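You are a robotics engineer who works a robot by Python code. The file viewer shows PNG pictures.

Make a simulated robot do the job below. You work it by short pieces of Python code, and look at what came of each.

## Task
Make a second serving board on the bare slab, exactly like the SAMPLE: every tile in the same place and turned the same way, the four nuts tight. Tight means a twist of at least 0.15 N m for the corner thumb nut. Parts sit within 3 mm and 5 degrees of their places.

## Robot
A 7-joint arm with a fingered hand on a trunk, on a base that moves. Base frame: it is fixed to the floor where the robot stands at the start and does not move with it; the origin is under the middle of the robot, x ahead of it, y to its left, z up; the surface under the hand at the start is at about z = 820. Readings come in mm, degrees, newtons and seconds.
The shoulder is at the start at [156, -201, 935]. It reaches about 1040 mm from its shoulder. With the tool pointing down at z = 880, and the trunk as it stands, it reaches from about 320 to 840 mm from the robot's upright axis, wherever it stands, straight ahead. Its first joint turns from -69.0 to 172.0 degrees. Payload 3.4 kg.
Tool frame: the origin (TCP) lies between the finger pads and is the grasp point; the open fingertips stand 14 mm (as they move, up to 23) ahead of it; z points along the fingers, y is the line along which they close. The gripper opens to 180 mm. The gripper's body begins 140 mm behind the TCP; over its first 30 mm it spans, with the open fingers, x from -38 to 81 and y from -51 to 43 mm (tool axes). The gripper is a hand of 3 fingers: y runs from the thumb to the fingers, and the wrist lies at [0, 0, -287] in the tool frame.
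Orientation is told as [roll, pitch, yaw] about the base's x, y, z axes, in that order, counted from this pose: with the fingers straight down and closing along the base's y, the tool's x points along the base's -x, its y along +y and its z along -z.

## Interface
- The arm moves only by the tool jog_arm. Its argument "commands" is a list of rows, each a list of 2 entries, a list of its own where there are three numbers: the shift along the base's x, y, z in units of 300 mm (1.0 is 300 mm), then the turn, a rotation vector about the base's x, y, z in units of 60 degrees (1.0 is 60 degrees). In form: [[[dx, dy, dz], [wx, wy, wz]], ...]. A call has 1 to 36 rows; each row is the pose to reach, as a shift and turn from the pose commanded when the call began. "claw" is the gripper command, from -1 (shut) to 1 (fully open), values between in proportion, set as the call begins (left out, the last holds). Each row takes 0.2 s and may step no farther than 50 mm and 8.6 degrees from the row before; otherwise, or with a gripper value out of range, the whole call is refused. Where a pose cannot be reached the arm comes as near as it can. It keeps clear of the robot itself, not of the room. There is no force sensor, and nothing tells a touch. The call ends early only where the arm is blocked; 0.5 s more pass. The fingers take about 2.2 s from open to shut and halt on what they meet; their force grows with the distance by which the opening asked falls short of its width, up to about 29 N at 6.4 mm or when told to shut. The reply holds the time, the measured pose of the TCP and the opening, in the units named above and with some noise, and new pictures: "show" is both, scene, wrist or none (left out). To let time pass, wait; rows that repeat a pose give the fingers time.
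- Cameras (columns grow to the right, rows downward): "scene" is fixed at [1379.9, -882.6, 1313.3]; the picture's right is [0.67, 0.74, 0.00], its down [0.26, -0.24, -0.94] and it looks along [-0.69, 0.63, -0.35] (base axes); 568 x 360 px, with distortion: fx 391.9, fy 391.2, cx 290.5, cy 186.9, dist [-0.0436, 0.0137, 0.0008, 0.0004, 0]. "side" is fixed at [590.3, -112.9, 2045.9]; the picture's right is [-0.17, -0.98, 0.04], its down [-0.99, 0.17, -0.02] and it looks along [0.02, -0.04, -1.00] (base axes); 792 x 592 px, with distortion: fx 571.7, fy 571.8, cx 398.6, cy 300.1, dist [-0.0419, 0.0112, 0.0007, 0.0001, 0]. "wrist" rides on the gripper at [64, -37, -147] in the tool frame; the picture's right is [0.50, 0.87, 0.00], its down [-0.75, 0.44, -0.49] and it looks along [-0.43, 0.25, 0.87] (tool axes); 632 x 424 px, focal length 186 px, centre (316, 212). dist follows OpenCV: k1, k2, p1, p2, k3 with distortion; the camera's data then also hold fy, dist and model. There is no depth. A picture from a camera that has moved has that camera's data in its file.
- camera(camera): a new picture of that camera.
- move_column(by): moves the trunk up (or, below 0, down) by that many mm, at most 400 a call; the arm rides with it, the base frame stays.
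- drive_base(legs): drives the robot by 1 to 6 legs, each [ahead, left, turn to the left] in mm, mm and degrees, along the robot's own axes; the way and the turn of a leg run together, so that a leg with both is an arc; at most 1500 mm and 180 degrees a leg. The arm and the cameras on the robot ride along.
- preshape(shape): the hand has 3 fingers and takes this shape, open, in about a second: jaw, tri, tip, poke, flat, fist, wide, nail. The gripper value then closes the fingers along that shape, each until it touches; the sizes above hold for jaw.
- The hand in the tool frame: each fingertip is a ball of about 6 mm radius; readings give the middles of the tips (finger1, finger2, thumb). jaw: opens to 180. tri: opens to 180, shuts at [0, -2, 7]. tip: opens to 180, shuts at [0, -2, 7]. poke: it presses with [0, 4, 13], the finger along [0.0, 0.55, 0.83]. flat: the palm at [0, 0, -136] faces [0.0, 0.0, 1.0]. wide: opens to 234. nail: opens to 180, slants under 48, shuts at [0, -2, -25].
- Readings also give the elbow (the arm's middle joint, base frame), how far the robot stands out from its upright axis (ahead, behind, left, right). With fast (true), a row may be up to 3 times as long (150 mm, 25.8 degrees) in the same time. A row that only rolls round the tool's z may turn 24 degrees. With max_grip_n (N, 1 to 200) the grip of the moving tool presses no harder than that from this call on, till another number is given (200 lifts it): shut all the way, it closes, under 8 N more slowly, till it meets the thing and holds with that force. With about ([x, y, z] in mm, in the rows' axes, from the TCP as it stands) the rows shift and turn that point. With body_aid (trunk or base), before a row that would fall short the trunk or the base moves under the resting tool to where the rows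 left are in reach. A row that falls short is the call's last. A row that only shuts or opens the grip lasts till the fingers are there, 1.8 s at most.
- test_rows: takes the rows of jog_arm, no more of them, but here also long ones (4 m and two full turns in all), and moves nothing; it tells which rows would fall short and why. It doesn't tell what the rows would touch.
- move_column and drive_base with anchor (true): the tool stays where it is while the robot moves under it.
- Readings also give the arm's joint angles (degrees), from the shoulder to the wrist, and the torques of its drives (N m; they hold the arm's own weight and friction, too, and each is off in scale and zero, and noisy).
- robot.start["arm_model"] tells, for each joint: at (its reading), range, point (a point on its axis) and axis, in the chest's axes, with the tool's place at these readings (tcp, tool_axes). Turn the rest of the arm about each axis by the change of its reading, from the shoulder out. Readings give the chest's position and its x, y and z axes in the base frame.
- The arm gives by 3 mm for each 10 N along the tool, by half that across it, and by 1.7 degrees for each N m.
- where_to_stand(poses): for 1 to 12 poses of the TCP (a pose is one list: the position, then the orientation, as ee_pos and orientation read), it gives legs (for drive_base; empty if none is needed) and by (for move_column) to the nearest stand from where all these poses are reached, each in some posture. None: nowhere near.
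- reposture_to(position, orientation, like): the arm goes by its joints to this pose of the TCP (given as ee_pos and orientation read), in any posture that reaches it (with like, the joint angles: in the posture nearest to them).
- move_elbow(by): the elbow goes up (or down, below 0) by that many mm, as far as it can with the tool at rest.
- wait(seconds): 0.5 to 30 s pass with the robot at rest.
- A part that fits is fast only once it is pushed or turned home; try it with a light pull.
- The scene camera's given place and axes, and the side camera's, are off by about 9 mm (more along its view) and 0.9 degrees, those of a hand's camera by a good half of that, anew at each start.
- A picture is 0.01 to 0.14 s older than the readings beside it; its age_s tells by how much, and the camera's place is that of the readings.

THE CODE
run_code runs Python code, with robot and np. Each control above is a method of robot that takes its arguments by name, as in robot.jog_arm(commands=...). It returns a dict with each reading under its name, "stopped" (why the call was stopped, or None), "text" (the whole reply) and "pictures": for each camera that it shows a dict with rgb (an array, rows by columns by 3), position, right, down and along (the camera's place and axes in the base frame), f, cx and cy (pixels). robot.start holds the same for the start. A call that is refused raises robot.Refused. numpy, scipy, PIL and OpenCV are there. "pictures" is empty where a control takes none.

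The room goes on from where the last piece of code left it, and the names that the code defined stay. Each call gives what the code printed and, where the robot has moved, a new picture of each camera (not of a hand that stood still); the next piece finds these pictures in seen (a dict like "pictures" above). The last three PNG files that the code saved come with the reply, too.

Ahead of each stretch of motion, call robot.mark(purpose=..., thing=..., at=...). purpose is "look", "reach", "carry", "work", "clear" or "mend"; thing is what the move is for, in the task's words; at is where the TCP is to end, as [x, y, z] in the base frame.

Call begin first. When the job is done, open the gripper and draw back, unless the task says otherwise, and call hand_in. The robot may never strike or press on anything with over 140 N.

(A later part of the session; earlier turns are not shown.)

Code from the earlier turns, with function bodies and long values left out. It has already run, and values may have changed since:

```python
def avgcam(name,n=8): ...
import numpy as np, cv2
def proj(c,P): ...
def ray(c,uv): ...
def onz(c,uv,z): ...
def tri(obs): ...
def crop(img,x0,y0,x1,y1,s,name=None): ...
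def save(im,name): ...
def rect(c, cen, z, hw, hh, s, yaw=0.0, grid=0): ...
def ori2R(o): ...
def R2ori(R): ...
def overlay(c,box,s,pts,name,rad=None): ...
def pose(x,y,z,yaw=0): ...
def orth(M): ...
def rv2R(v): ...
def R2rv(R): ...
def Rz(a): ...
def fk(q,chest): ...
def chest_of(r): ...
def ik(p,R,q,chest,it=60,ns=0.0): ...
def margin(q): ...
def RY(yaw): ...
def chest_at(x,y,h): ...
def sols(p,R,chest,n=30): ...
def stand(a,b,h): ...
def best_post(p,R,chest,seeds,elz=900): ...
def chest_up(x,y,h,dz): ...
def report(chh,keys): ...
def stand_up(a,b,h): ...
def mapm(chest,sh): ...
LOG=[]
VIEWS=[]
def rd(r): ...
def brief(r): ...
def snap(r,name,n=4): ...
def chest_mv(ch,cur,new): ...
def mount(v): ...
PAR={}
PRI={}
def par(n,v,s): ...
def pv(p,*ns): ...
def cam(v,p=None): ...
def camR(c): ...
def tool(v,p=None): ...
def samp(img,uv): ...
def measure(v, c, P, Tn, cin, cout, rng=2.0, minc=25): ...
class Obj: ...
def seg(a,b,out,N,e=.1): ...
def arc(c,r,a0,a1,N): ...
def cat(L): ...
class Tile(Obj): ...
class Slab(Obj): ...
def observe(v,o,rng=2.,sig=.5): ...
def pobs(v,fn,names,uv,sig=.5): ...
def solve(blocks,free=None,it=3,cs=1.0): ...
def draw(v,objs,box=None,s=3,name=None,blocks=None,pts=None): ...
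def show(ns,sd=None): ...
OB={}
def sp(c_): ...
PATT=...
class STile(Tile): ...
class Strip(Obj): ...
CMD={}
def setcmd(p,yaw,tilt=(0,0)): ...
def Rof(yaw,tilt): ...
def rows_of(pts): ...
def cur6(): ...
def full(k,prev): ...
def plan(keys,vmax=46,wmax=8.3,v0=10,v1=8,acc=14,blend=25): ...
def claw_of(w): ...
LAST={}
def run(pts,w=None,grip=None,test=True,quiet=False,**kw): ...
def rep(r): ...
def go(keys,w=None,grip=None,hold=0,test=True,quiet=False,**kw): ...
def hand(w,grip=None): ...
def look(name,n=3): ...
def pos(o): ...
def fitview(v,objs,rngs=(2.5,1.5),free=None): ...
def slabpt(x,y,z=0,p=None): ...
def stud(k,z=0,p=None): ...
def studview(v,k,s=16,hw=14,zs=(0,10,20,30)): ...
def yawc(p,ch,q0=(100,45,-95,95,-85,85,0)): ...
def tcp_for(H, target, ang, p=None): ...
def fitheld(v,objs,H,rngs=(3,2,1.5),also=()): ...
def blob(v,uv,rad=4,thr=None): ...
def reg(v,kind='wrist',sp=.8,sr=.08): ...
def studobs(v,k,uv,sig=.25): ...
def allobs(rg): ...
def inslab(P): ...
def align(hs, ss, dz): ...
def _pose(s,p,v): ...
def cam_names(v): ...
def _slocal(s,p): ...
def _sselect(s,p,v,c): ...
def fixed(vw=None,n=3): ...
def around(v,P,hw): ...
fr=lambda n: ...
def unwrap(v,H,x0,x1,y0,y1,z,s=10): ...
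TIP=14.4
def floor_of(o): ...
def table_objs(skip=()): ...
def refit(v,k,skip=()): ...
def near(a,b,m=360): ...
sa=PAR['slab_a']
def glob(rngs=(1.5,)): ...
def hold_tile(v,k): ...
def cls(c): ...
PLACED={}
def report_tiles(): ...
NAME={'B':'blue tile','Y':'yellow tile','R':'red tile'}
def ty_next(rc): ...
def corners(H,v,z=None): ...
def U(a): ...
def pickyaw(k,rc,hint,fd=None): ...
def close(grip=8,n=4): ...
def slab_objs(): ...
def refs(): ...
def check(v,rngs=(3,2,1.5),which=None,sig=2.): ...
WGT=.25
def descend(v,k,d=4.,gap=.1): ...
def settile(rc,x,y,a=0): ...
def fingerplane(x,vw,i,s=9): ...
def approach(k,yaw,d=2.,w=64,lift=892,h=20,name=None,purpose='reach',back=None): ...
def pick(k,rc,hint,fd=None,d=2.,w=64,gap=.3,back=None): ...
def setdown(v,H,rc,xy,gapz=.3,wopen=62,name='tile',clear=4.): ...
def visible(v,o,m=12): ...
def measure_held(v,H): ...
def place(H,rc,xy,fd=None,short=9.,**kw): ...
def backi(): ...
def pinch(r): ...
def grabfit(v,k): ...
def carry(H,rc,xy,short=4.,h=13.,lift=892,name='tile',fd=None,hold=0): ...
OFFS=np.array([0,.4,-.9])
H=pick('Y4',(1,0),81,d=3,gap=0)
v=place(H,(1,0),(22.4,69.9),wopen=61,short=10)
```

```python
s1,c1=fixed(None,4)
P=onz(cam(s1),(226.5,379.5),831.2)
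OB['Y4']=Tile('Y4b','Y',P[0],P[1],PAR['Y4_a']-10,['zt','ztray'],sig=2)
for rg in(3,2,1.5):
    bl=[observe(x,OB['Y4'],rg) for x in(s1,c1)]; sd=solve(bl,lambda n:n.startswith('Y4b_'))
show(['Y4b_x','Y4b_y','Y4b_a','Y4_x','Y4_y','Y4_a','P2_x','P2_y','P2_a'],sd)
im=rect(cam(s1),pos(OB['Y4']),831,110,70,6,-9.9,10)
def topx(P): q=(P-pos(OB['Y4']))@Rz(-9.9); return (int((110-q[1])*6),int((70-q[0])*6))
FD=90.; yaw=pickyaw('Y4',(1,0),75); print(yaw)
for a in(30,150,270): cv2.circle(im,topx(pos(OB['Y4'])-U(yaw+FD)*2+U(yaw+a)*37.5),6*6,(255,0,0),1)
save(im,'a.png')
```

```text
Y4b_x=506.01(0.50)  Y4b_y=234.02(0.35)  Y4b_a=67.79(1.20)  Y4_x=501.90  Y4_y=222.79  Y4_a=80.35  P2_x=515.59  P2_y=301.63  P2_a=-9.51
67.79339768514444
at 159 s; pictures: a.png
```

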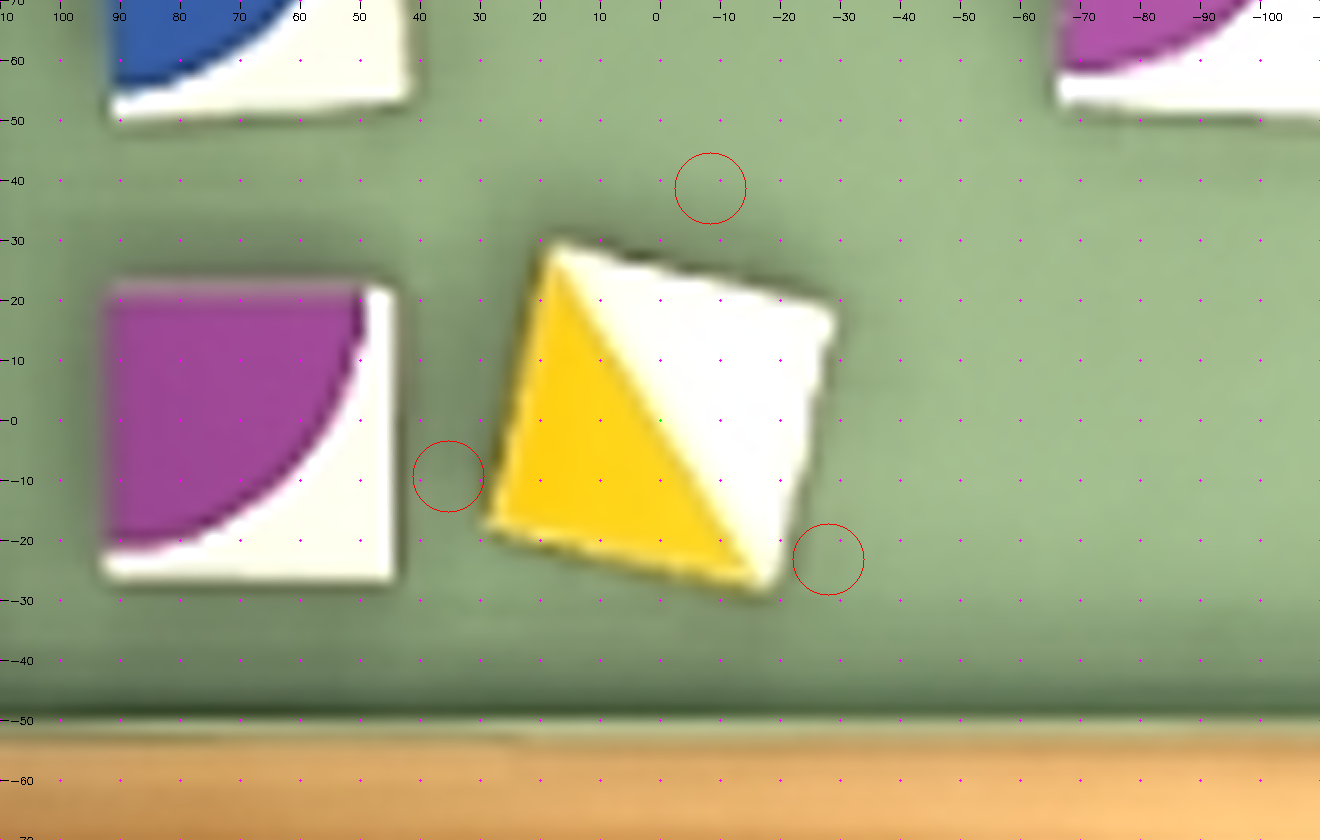

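```python
def descend(v,k,d=4.,gap=.1,side=0.):
    o=OB[k]; tp,tR=tool(v); ya=near(R2ori(tR)[2],CMD['yaw']); yaw=near(PAR[o.n+'_a']-FD,ya,90)
    tg=pos(o)-U(yaw+FD)*d+U(yaw+FD+90)*side+[0,0,TIP+gap]
    c=tg-(tp-CMD['p'])*WGT; yw=yaw-(ya-CMD['yaw'])*.7
    z0=CMD['p'][2]; dz=z0-c[2]
    return run([np.r_[c[0],c[1],z0-dz*f,yw,0,0] for f in (.15,.45,.72,.9,1)])
def pick(k,rc,hint,fd=None,d=3.,w=64,gap=-.8,back=None,side=0.,purpose='reach',lift=892):
    yaw=pickyaw(k,rc,hint,fd); assert abs(yaw-hint)<20,yaw
    v=approach(k,yaw,d=d,w=w,name=NAME[k[0]],back=back,purpose=purpose,lift=lift); refit(v,k)
    descend(v,k,d=d,gap=gap,side=side)
    v=look(k+'dn',2); fitview(v,table_objs()); h=tool(v)[0][2]-floor_of(OB[k]); print('height %.2f'%h)
    if h>14.8: run([np.r_[CMD['p']-[0,0,h-14.1],cur6()[3:]]],test=False)
    r=run([cur6()]*4,48-2*d,8,test=False); print(r['fingertips'],np.round(pinch(r),1))
    v=look(k+'gr',2); fitview(v,table_objs([k])); print('grip height %.2f'%(tool(v)[0][2]-floor_of(OB[k])))
    H=grabfit(v,k); pd,rb=pinch(r)
    assert 53<pd<58.3 and 15<rb<32,'grip looks wrong'
    H.k=k; H.o=OB.pop(k); return H
def carry(H,rc,xy,short=4.,h=13.,lift=892,name='tile',fd=None):
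    sa=PAR['slab_a']; ang=sa+PATT[rc][1]; fd=sa+270 if fd is None else fd
    tp,yaw=tcp_for(H,slabpt(*xy,0),ang); yaw=near(yaw,fd-FD); assert abs(yaw-fd+FD)<15,yaw
    robot.mark(purpose='carry',thing=name,at=[float(x) for x in tp])
    c=tp-U(fd)*short-OFFS; p=CMD['p'].copy(); s=cur6()[3:]
    r=run([np.r_[p+[0,0,dz],s] for dz in (2,7,15)],test=False,quiet=True); pd,rb=pinch(r); print('after lift',np.round(pinch(r),1))
    assert pd>53,'lost it'
    run(plan([[p[0],p[1],lift],[c[0],c[1],lift,yaw],[c[0],c[1],c[2]+h,yaw]],v0=10,acc=10,v1=4,blend=30))
    print(LAST['r']['fingertips'])
    return look(H.n)
H=pick('Y4',(1,0),68,d=7,w=63,side=.5,purpose='mend',gap=-1.2)
```

```text
t 163.0 cmd [512.5 231.4 858.3  67.8   0.    0. ] err [ 0.8 -0.1 -0.2] [ 0.09 -0.04  0.01] w 62.4 q [ 97  16 -93 104 -90  87 100] tau [29.7, 0.6, 7.95, 1.67, 0.69, 0.0, -0.27]
tool-cmd [ 1.05 -1.01  0.09] yaw 0.02 moved [ 0.27 -0.17 -0.23] sd z 0.16 n 33
t 164.5 cmd [512.3 231.  837.1  67.5   0.    0. ] err [0.6 0.5 2.1] [ 0.32 -0.02 -0.25] w 62.4 q [ 95  16 -94 103 -92  86 100] tau [27.62, 0.67, 7.08, 1.51, 0.38, 0.12, -0.19]
height 14.45
t 165.6 cmd [512.3 231.  837.1  67.5   0.    0. ] err [0.1 0.6 1.6] [ 0.26  0.11 -0.25] w 48.0 q [ 95  16 -94 103 -92  86 100] tau [28.82, 0.71, 7.31, 1.34, 0.4, 0.26, -0.2]
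[[28.3, 13.6, 5.7], [-27.4, 13.0, 6.5], [0.4, -24.7, 4.6]] [55.7 24.7]
grip height 13.93
Y4h_tx=-0.52  Y4h_ty=4.39  Y4h_tz=-13.72  Y4h_rx=-0.38  Y4h_ry=0.53  Y4h_rz=0.11
at 166 s; pictures: scene, wrist, side, g.png
```

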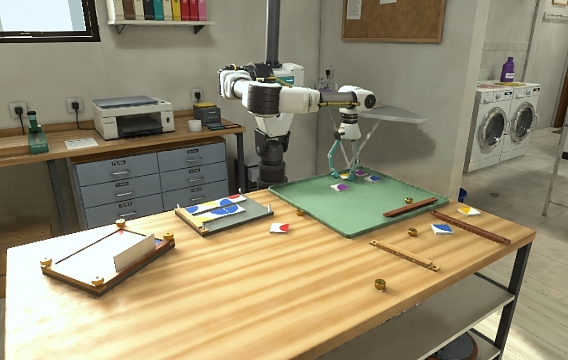

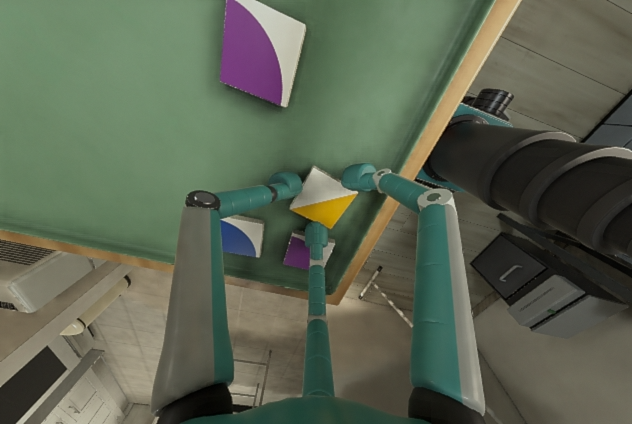

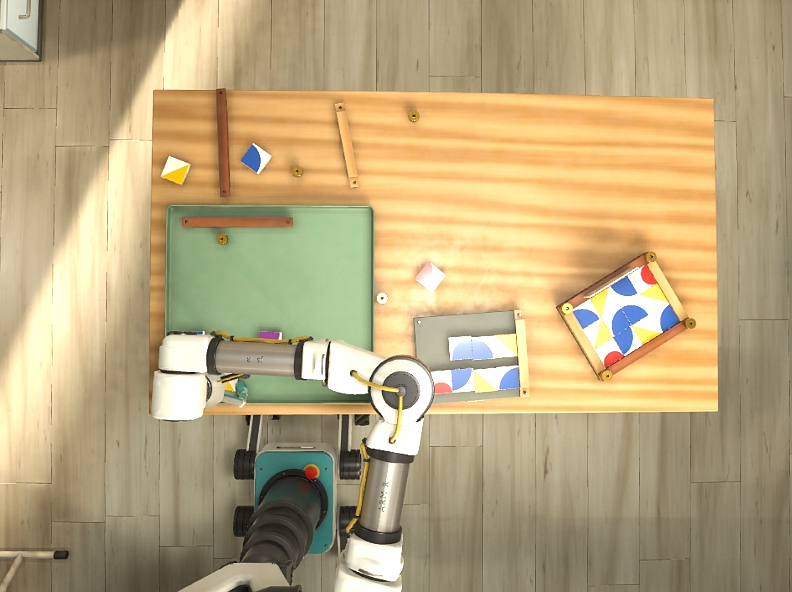

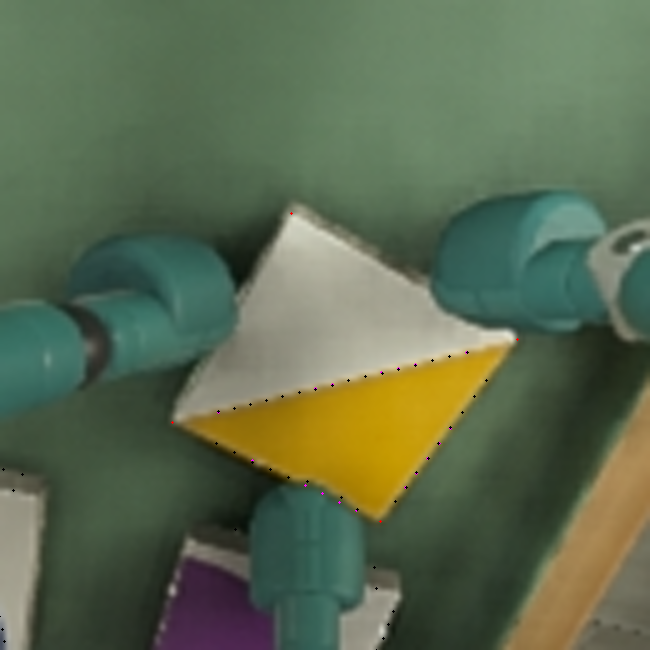

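```python
PRI[H.n+'_tz']=(-14.3,.8)
v=place(H,(1,0),(22.4,69.9),wopen=61,short=10,gapz=.4)
```

```text
after lift [55.2 24.7]
t 171.3 cmd [ 492.6 -203.2  860.8  174.4    0.     0. ] err [-1.  -0.9 -0.5] [-0.21 -0.08  0.14] w 47.5 q [ 94  74 -89 106 -92  89 -63] tau [19.48, 0.32, 8.1, 2.07, 0.74, 0.0, -0.15]
[[28.0, 15.4, 5.8], [-28.6, 13.2, 7.3], [-0.1, -24.2, 5.5]]
Y4h_tx=-0.69  Y4h_ty=5.48  Y4h_tz=-13.68  Y4h_rx=0.72  Y4h_ry=-1.07  Y4h_rz=-0.50
tool-cmd [ 0.4  -0.09 -0.85] read [-0.4  -0.8  -0.27]
in slab [23.08 78.32 13.1 ] ang 179.54
shift [-0.39 -8.77  0.  ] dz -11.93 turn 0.46
t 173.0 cmd [ 491.4 -211.9  848.9  174.8    0.     0. ] err [-1.3  0.8 -1.2] [-0.1   0.01 -0.01] w 47.5 q [ 94  75 -92 106 -92  87 -64] tau [19.04, 1.31, 8.39, 0.93, 0.62, 0.05, -0.21]
t 174.7 cmd [ 491.4 -211.9  848.9  174.8    0.     0. ] err [-0.9  0.2 -1.2] [-0.09  0.11 -0.01] w 57.8 q [ 94  75 -92 106 -92  87 -64] tau [18.82, 0.88, 7.91, 1.59, 0.77, -0.05, -0.27]
[[30.8, 18.1, 7.4], [-29.9, 18.5, 6.6], [0.1, -31.8, 7.4]]
tool-cmd [-0.79 -0.03 -1.54] height 14.15
(2, 3) [-48.13 -73.41] -0.40 | (2, 2) [-49.72 -24.8 ] -0.07 | (2, 1) [-46.46  23.  ] -0.01 | (2, 0) [-46.58  71.14] 0.29 | (1, 3) [ 19.03 -72.58] -0.04 | (1, 2) [ 18.45 -25.64] -0.62 | (1, 1) [21.42 23.09] 0.19 | (1, 0) [22.02 70.36] 0.06 |
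at 175 s; pictures: scene, wrist, side, h.png, p.png
```

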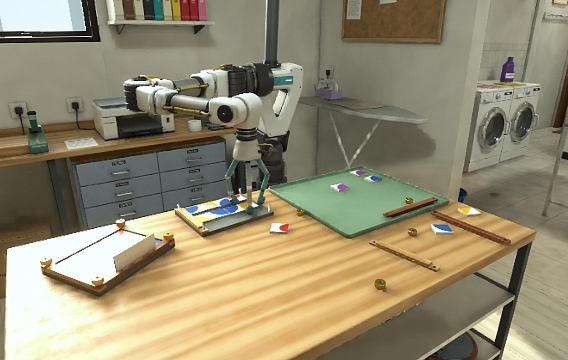

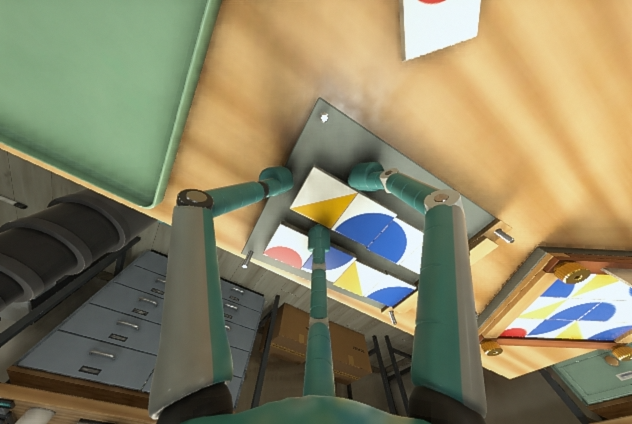

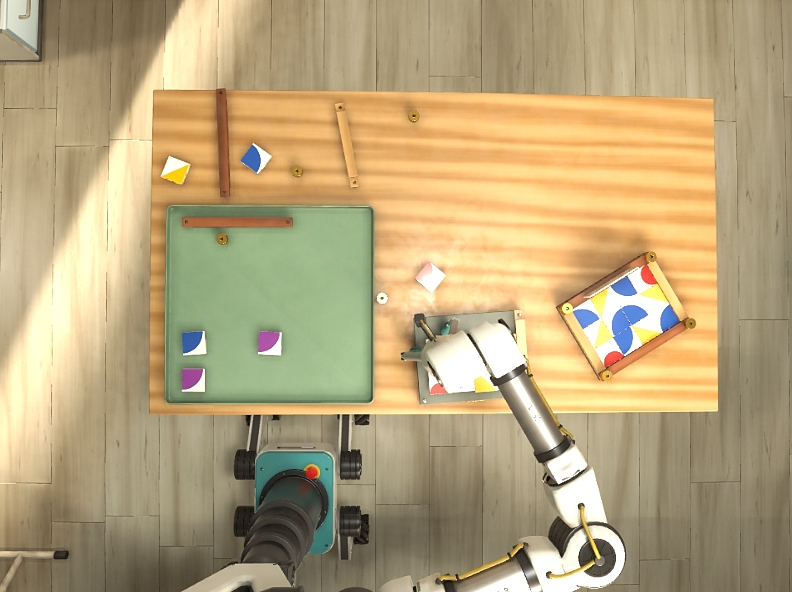

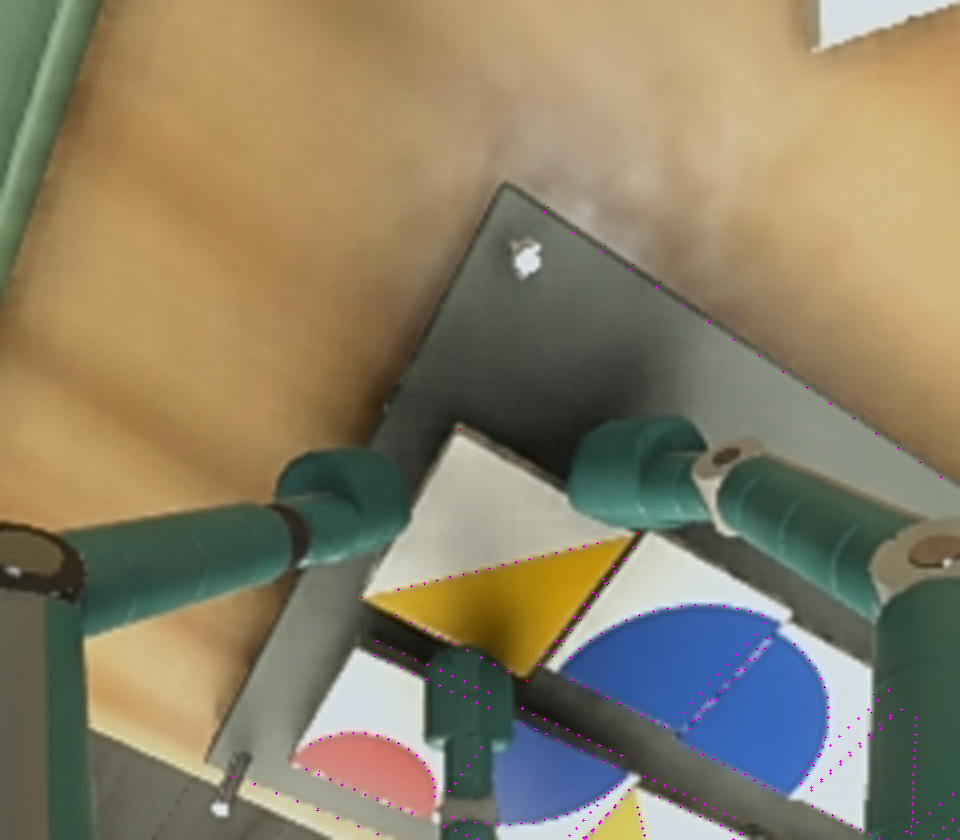

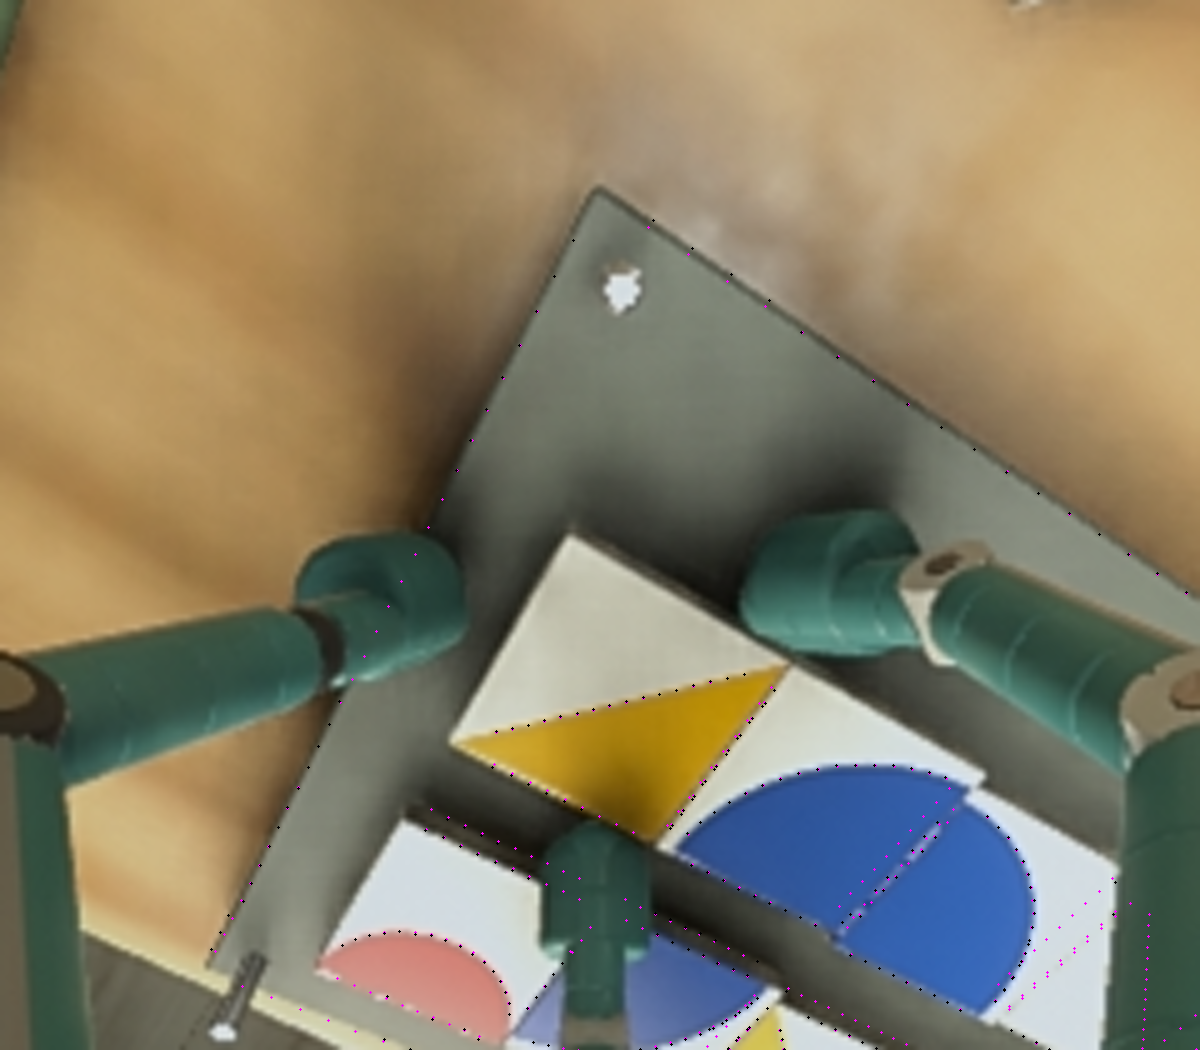

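```python
p=CMD['p'].copy(); s=cur6()[3:]
tg=slabpt(62,70.4,45)
robot.mark(purpose='reach',thing='middle row of tiles',at=[float(x) for x in slabpt(58,70.4,15.5)])
pts=[np.r_[p+[0,0,1.5],s]]+plan([[p[0],p[1],884],[tg[0],tg[1],884,sa+90]],v0=7,acc=12,v1=10,blend=15)
run(pts)
r=robot.preshape(shape='poke'); LOG.append(rd(r)); LAST['r']=r; rep(r); print(r['fingertips'],r['shape'])
v=look('poke'); bl=check(v,sig=.5,which=[k for k,o in PLACED.items() if visible(v,o)])
```

```text
t 178.4 cmd [ 531.2 -220.5  884.    84.5    0.     0. ] err [-0.2  0.5 -1.7] [0.31 0.07 0.01] w 61.7 q [ 96  70 -88  98 -90  92  23] tau [21.63, -0.36, 8.57, 0.94, 0.85, 0.04, -0.19]
t 180.0 cmd [ 531.2 -220.5  884.    84.5    0.     0. ] err [-0.1  0.6 -1.7] [0.31 0.07 0.01] w 0.0 q [ 96  70 -88  98 -90  92  23] tau [22.37, 0.03, 8.41, 1.66, 0.81, 0.02, -0.21]
[[12.2, 6.5, -40.7], [-13.1, 6.7, -46.3], [-0.2, 5.5, 7.0]] poke
tool-cmd [ 0.29  0.04 -0.8 ] height 50.03
(2, 3) [-48.02 -72.88] -0.34 | (2, 2) [-49.53 -24.9 ] -0.10 | (2, 1) [-46.1   23.22] -0.06 | (2, 0) [-46.57  71.38] 0.12 | (1, 3) [ 19.5  -72.86] -0.03 | (1, 2) [ 18.58 -25.65] -0.68 | (1, 1) [22.01 23.05] -0.21 | (1, 0) [22.53 71.01] 0.33 |
at 180 s; pictures: scene, wrist, side
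```

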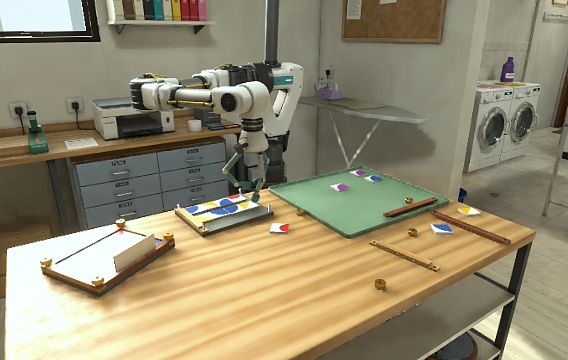

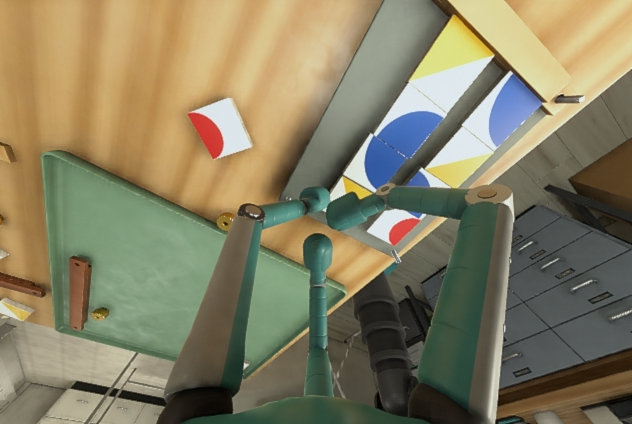

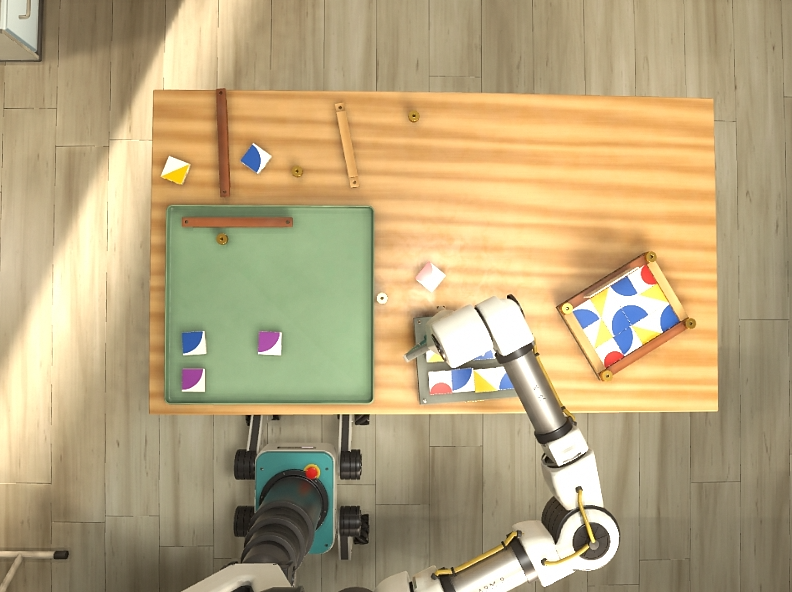

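```python
print(cur6().round(1), LAST['r']['shape'])
OFFS=np.array([-.2,.2,-1.0])
def sp6(x,y,z,yaw): return np.r_[slabpt(x,y,z)-OFFS,yaw,0,0]
HZ=15.6; yw=sa+90
y0=70.9
robot.mark(purpose='work',thing='middle row of tiles',at=[float(x) for x in slabpt(33.8,y0,HZ)])
pts=[sp6(62,y0,z,yw) for z in(42,30,20,HZ+.5)]+[sp6(x,y0,HZ,yw) for x in(59,54,48,42,37,33.8)]
r=run(pts); print(r['fingertips'])
settile((1,0),-1.3,70.9); settile((2,0),-49.2,71.2)
v=look('push'); bl=check(v,(3,2,1.5),sig=2,which=[(1,0),(2,0),(1,1),(2,1)])
draw(v,slab_objs(),(280,60,500,290),5,'a.png',bl);
```

```text
[ 531.2 -220.5  884.    84.5    0.     0. ] poke
t 182.4 cmd [ 503.4 -217.5  849.8   84.5    0.     0. ] err [ 0.3 -0.8  0.1] [0.21 0.08 0.01] w 0.0 q [ 95  74 -92 103 -91  87  24] tau [19.76, 0.68, 8.26, 2.39, 0.89, 0.14, -0.2]
[[14.1, 8.0, -46.2], [-13.0, 8.0, -46.1], [0.0, -0.3, 8.6]]
tool-cmd [ 0.55  0.14 -0.24] height 16.36
(2, 3) [-48.02 -72.88] -0.34 | (2, 2) [-49.53 -24.9 ] -0.10 | (2, 1) [-46.21  22.96] -0.04 | (2, 0) [-46.82  71.17] 0.10 | (1, 3) [ 19.5  -72.86] -0.03 | (1, 2) [ 18.58 -25.65] -0.68 | (1, 1) [21.86 22.86] -0.07 | (1, 0) [ 0.81 72.42] -0.68 |
at 182 s; pictures: scene, wrist, side, a.png
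```

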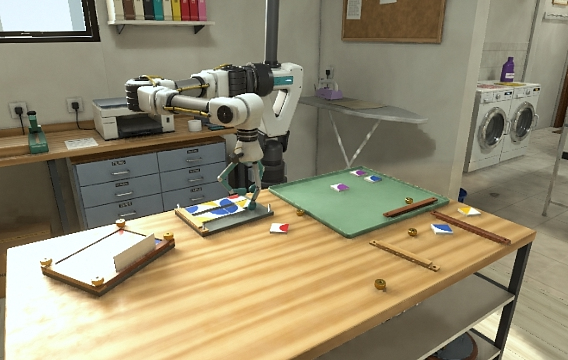

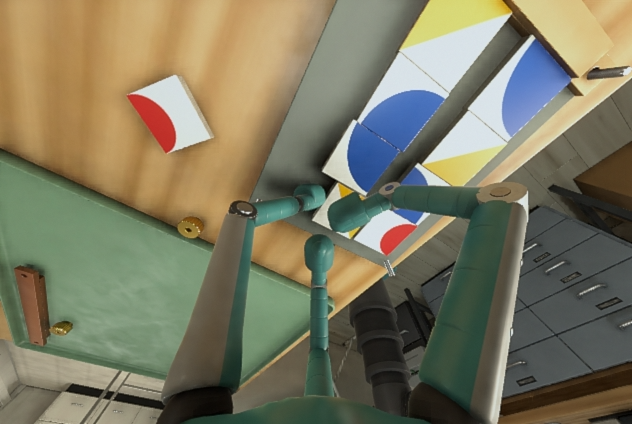

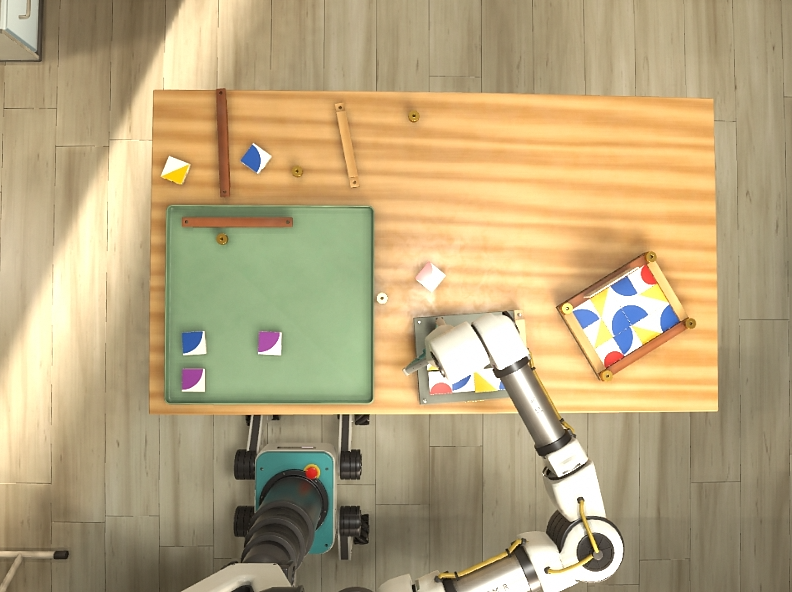

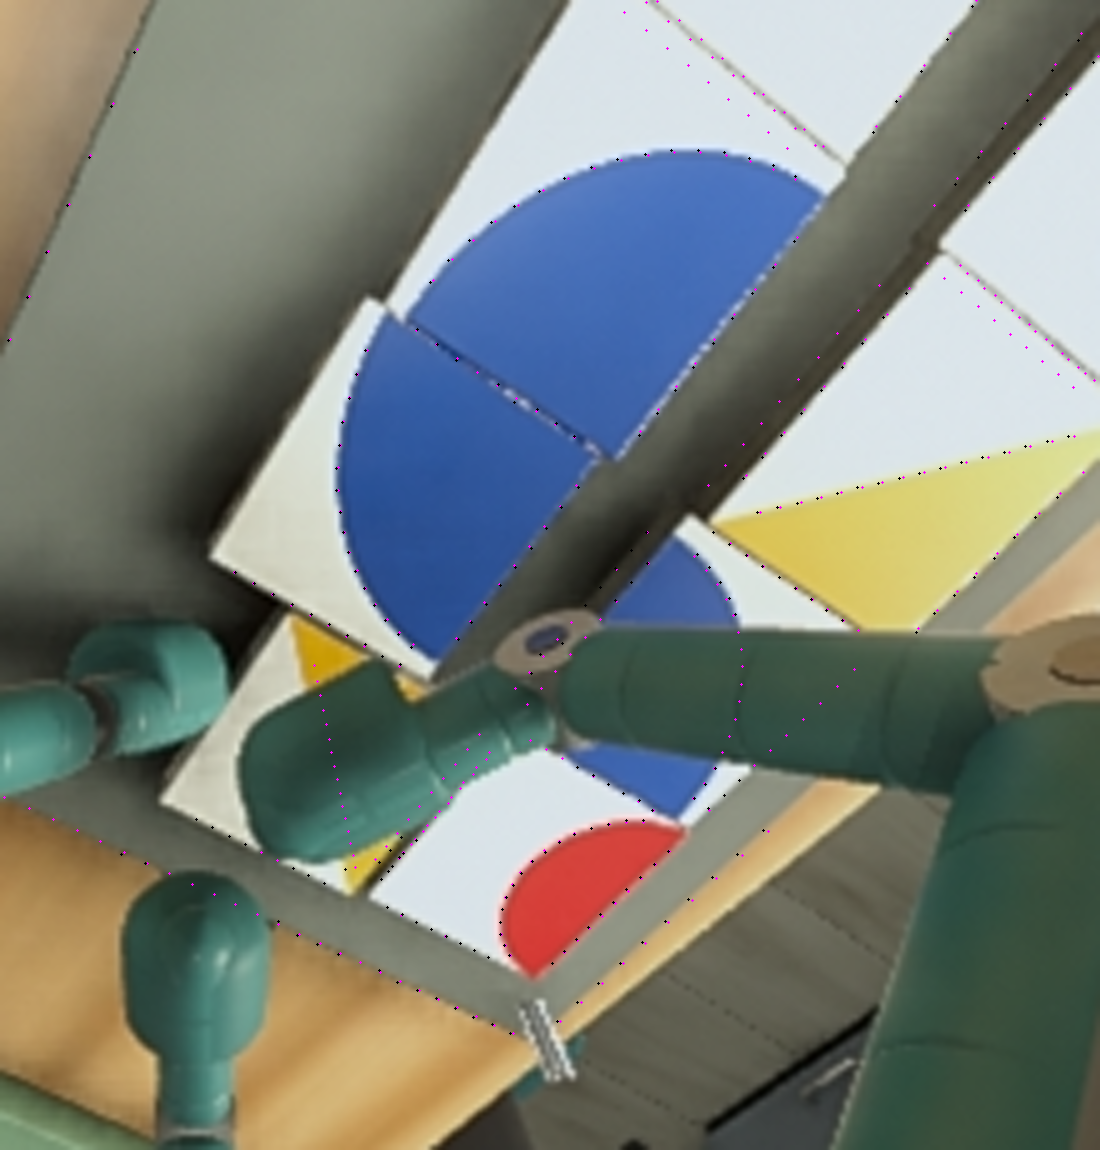

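```python
import linecache
v=look('poke')
print({k:v['r'][k] for k in v['r']})
save(cv2.resize(v['rgb'],None,fx=2.5,fy=2.5,interpolation=cv2.INTER_CUBIC),'a.png')
sv,sc=fixed(v)
save(cv2.resize(sv['rgb'],None,fx=2,fy=2,interpolation=cv2.INTER_CUBIC),'b.png')
save(cv2.resize(sc['rgb'],None,fx=2.5,fy=2.5,interpolation=cv2.INTER_CUBIC),'c.png')
report_tiles()
```

```text
{'stopped': None, 't': 182.4, 'ee_pos': [503.7, -218.3, 849.9], 'orientation': [0.1, -0.2, 84.5], 'width': 0.0, 'shape': 'poke', 'fingertips': [[14.1, 8.0, -46.2], [-13.0, 8.0, -46.1], [0.0, -0.3, 8.6]], 'joint angles': [94.8, 73.8, -91.8, 102.8, -91.0, 87.3, 24.2], 'joint torques': [19.76, 0.68, 8.26, 2.39, 0.89, 0.14, -0.2], 'elbow': [178.1, -359.2, 1154.8], "joints allow a turn about the tool's z of": [140.0, -190.0], 'trunk travel left (down, up)': [-269.0, 273.0], 'robot x, y, heading': [90.8, 223.5, -10.4], 'stands out': [563.0, 266.0, 258.0, 638.0], 'chest position': [122.4, 215.6, 1164.0], 'chest axes': [[0.979, -0.1749, -0.1043], [0.1764, 0.9843, 0.0057], [0.1017, -0.024, 0.9945]]}
(2, 3) [-48.02 -72.88] -0.34 | (2, 2) [-49.53 -24.9 ] -0.10 | (2, 1) [-46.21  22.96] -0.04 | (2, 0) [-46.82  71.17] 0.10 | (1, 3) [ 19.5  -72.86] -0.03 | (1, 2) [ 18.58 -25.65] -0.68 | (1, 1) [21.86 22.86] -0.07 | (1, 0) [ 0.81 72.42] -0.68 |
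at 182 s; pictures: a.png, b.png, c.png
```

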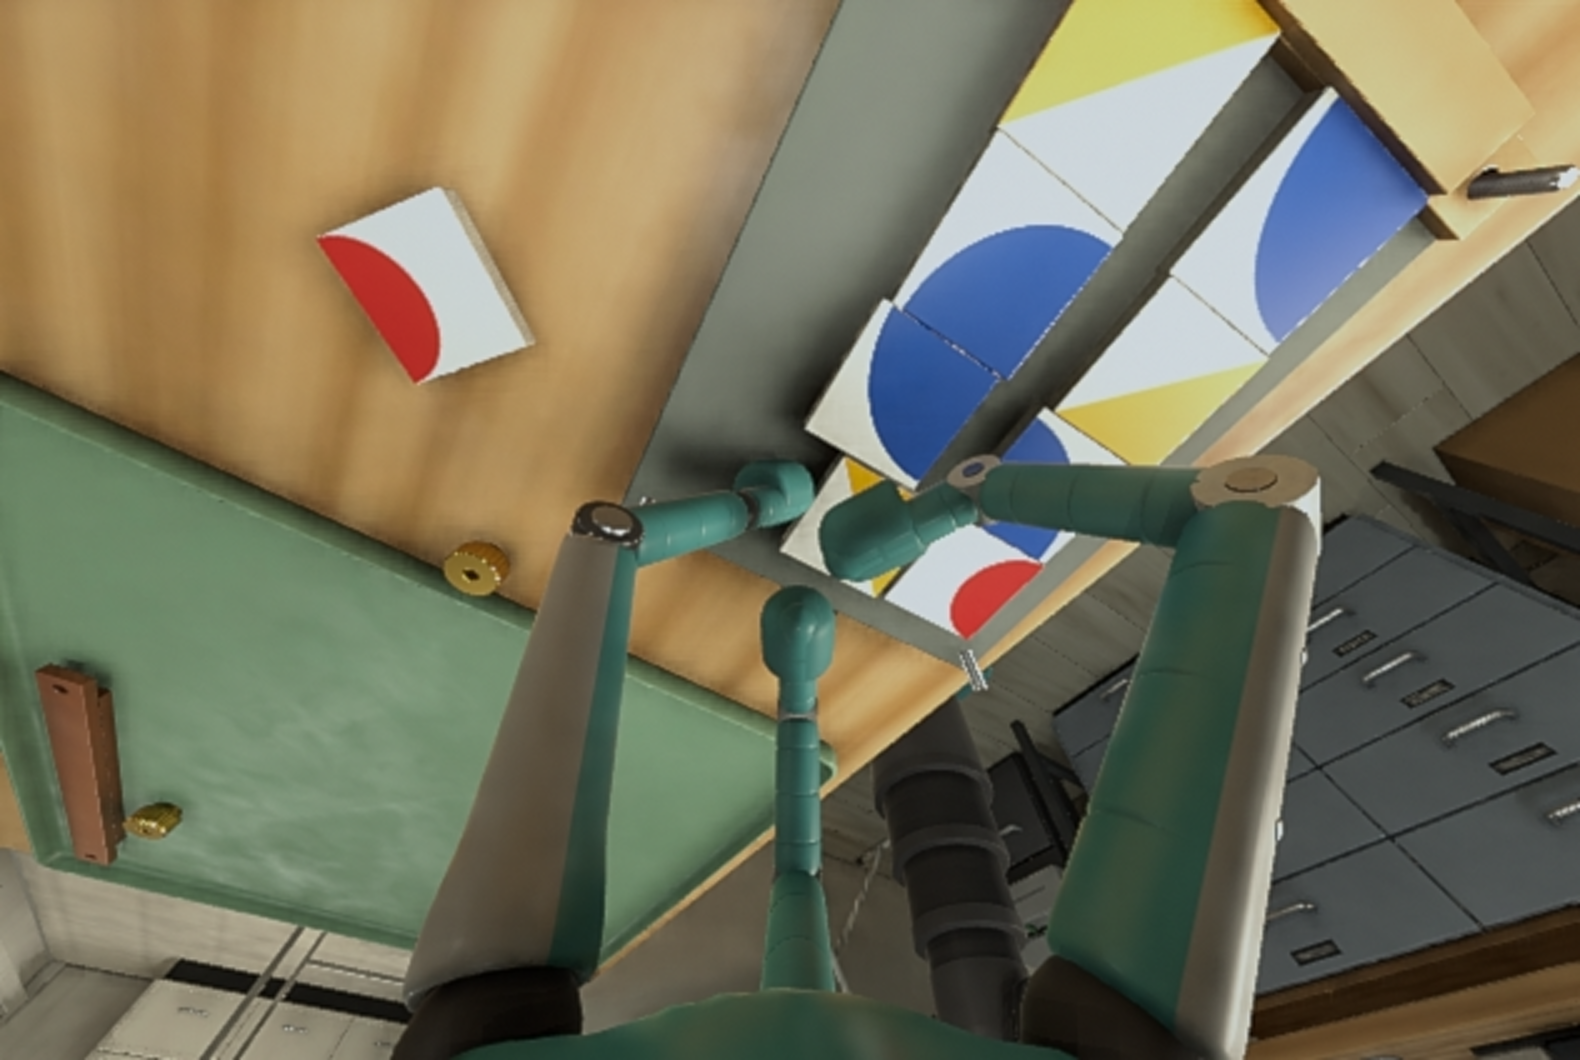

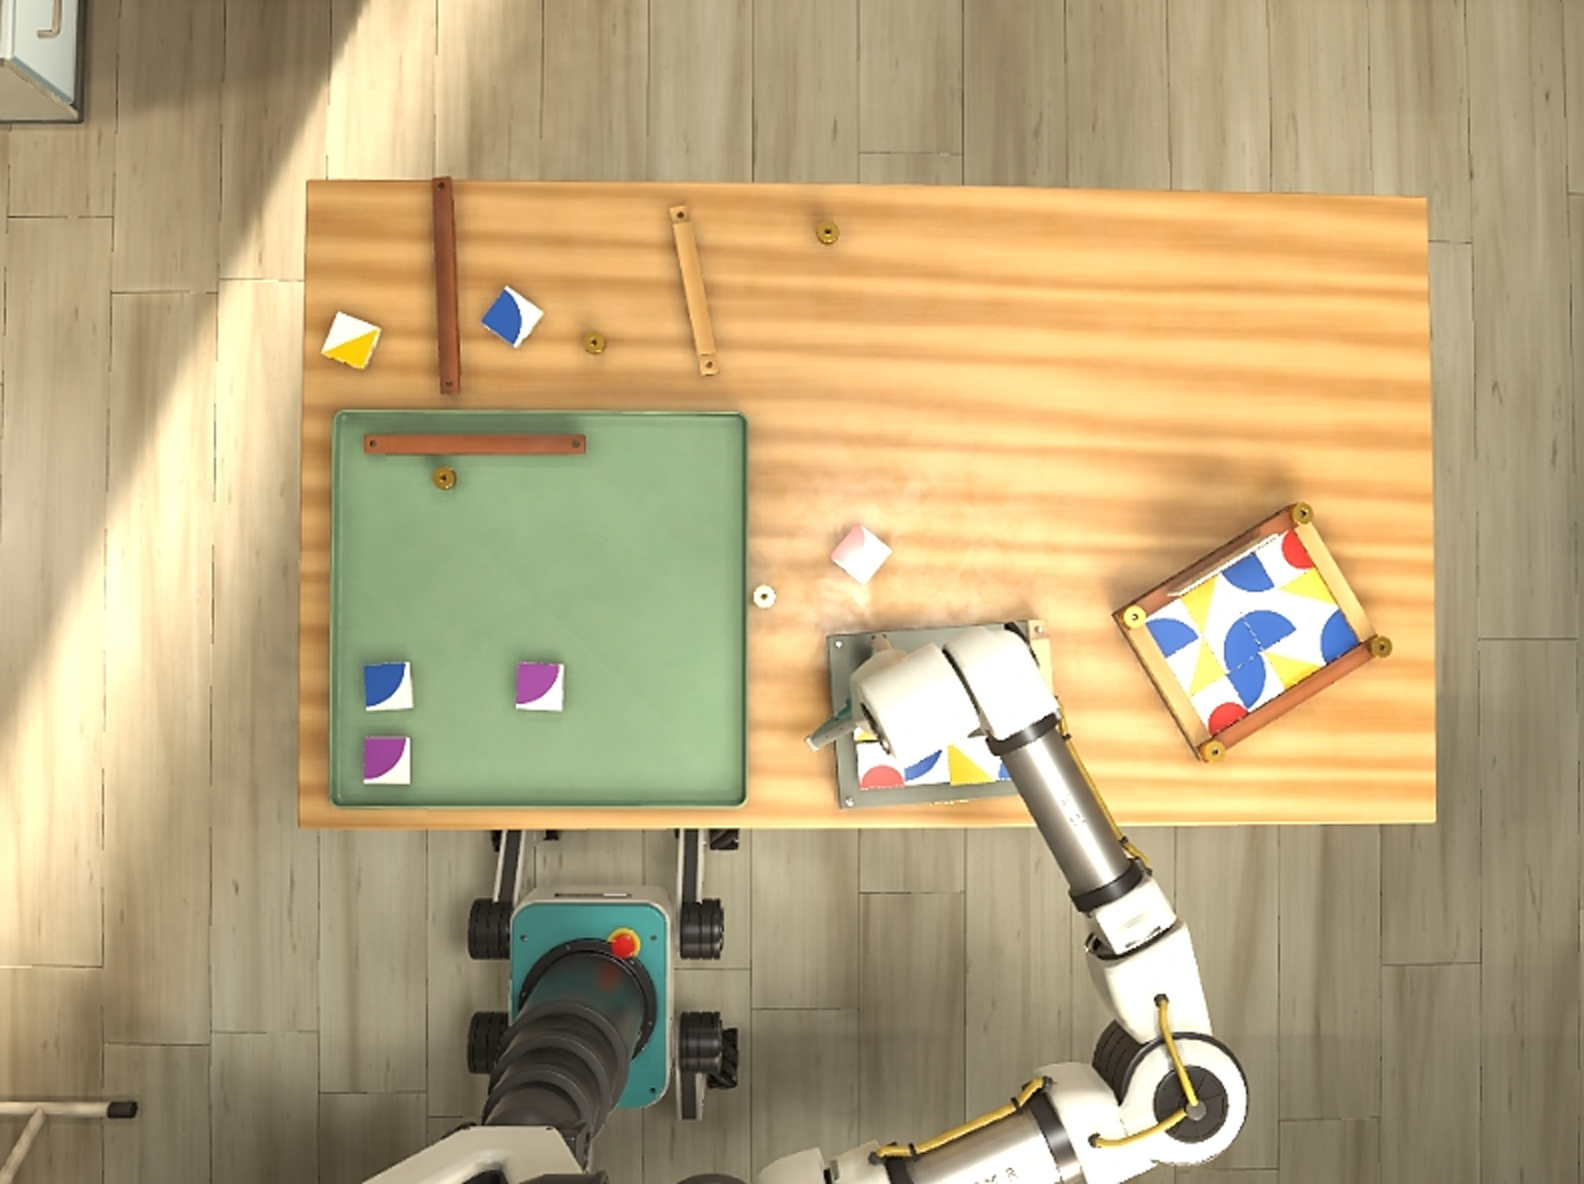

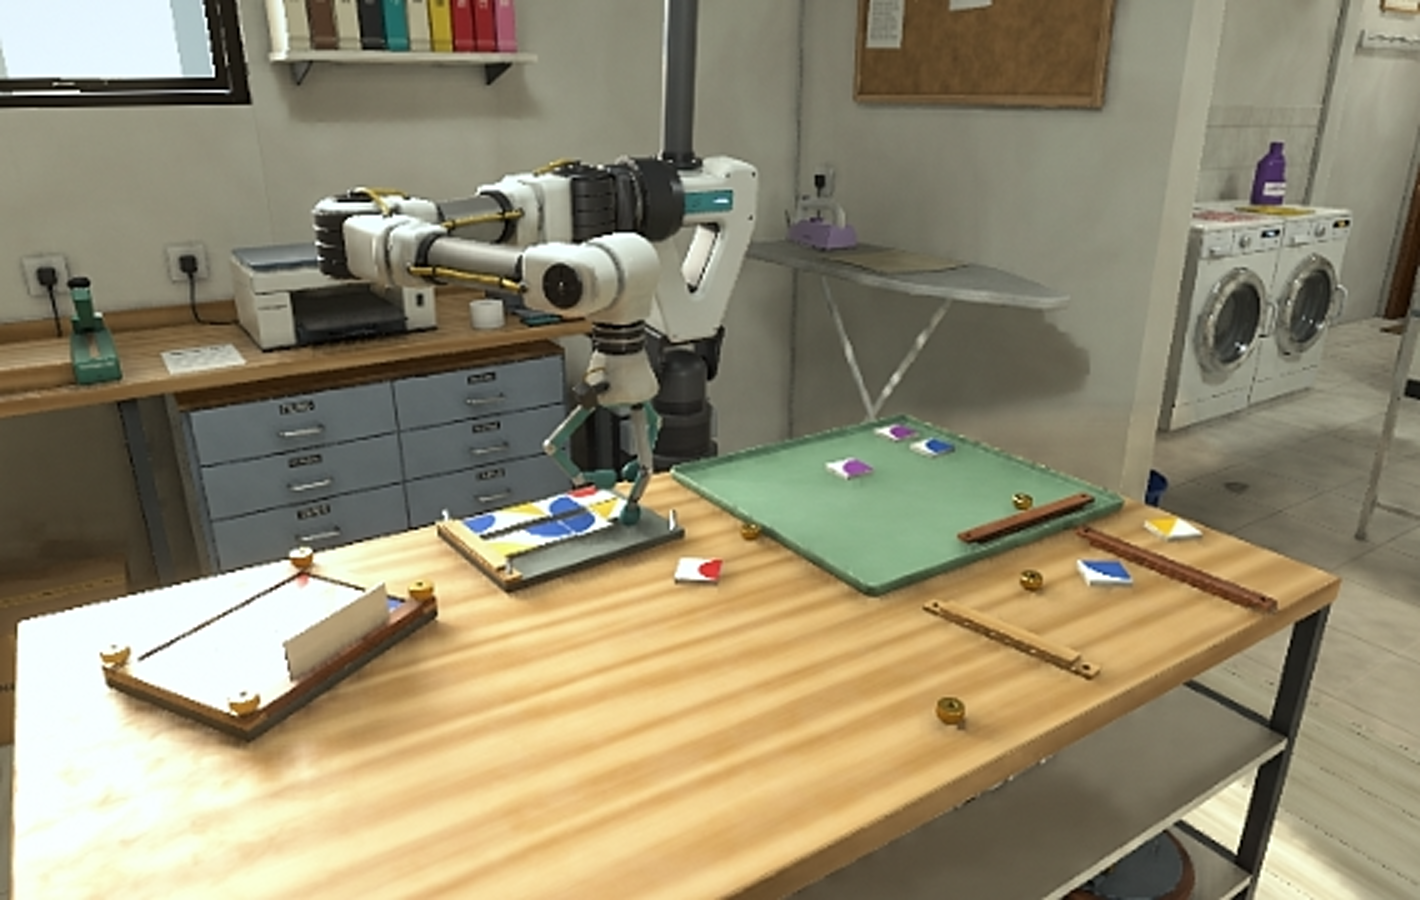

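```python
sa=PAR['slab_a']
bl,sd=fitview(v,[o for o in refs() if o is not PLACED[(1,0)]],(2.5,1.5))
tp,tR=tool(v); print(inslab(tp), tp-v['cmd'][:3])
def topview(v,z,cx=0,cy=0,hw=125,hh=100,s=6,name='a.png',grid=10):
    c=cam(v); im=rect(c,slabpt(cx,cy)[:2],slabpt(0,0,z)[2],hw,hh,s,PAR['slab_a'],grid); 
    if name: save(im,name)
    return im
im=topview(v,7.25,name=None)
def topoly(im,o,cx=0,cy=0,hw=125,hh=100,s=6,v=None,col=(255,0,255)):
    P=inslab(corners(o,v)); q=np.stack([(hw-(P[:,1]-cy))*s,(hh-(P[:,0]-cx))*s],1)-.5
    cv2.polylines(im,[np.round(q[:4]).astype(np.int32)],True,col,1)
for o in PLACED.values(): topoly(im,o,v=v)
save(im,'a.png')
```

```text
[34.62912197 70.83344827 16.48252569] [ 0.61884667  0.05384084 -0.11747431]
at 182 s; pictures: a.png
```

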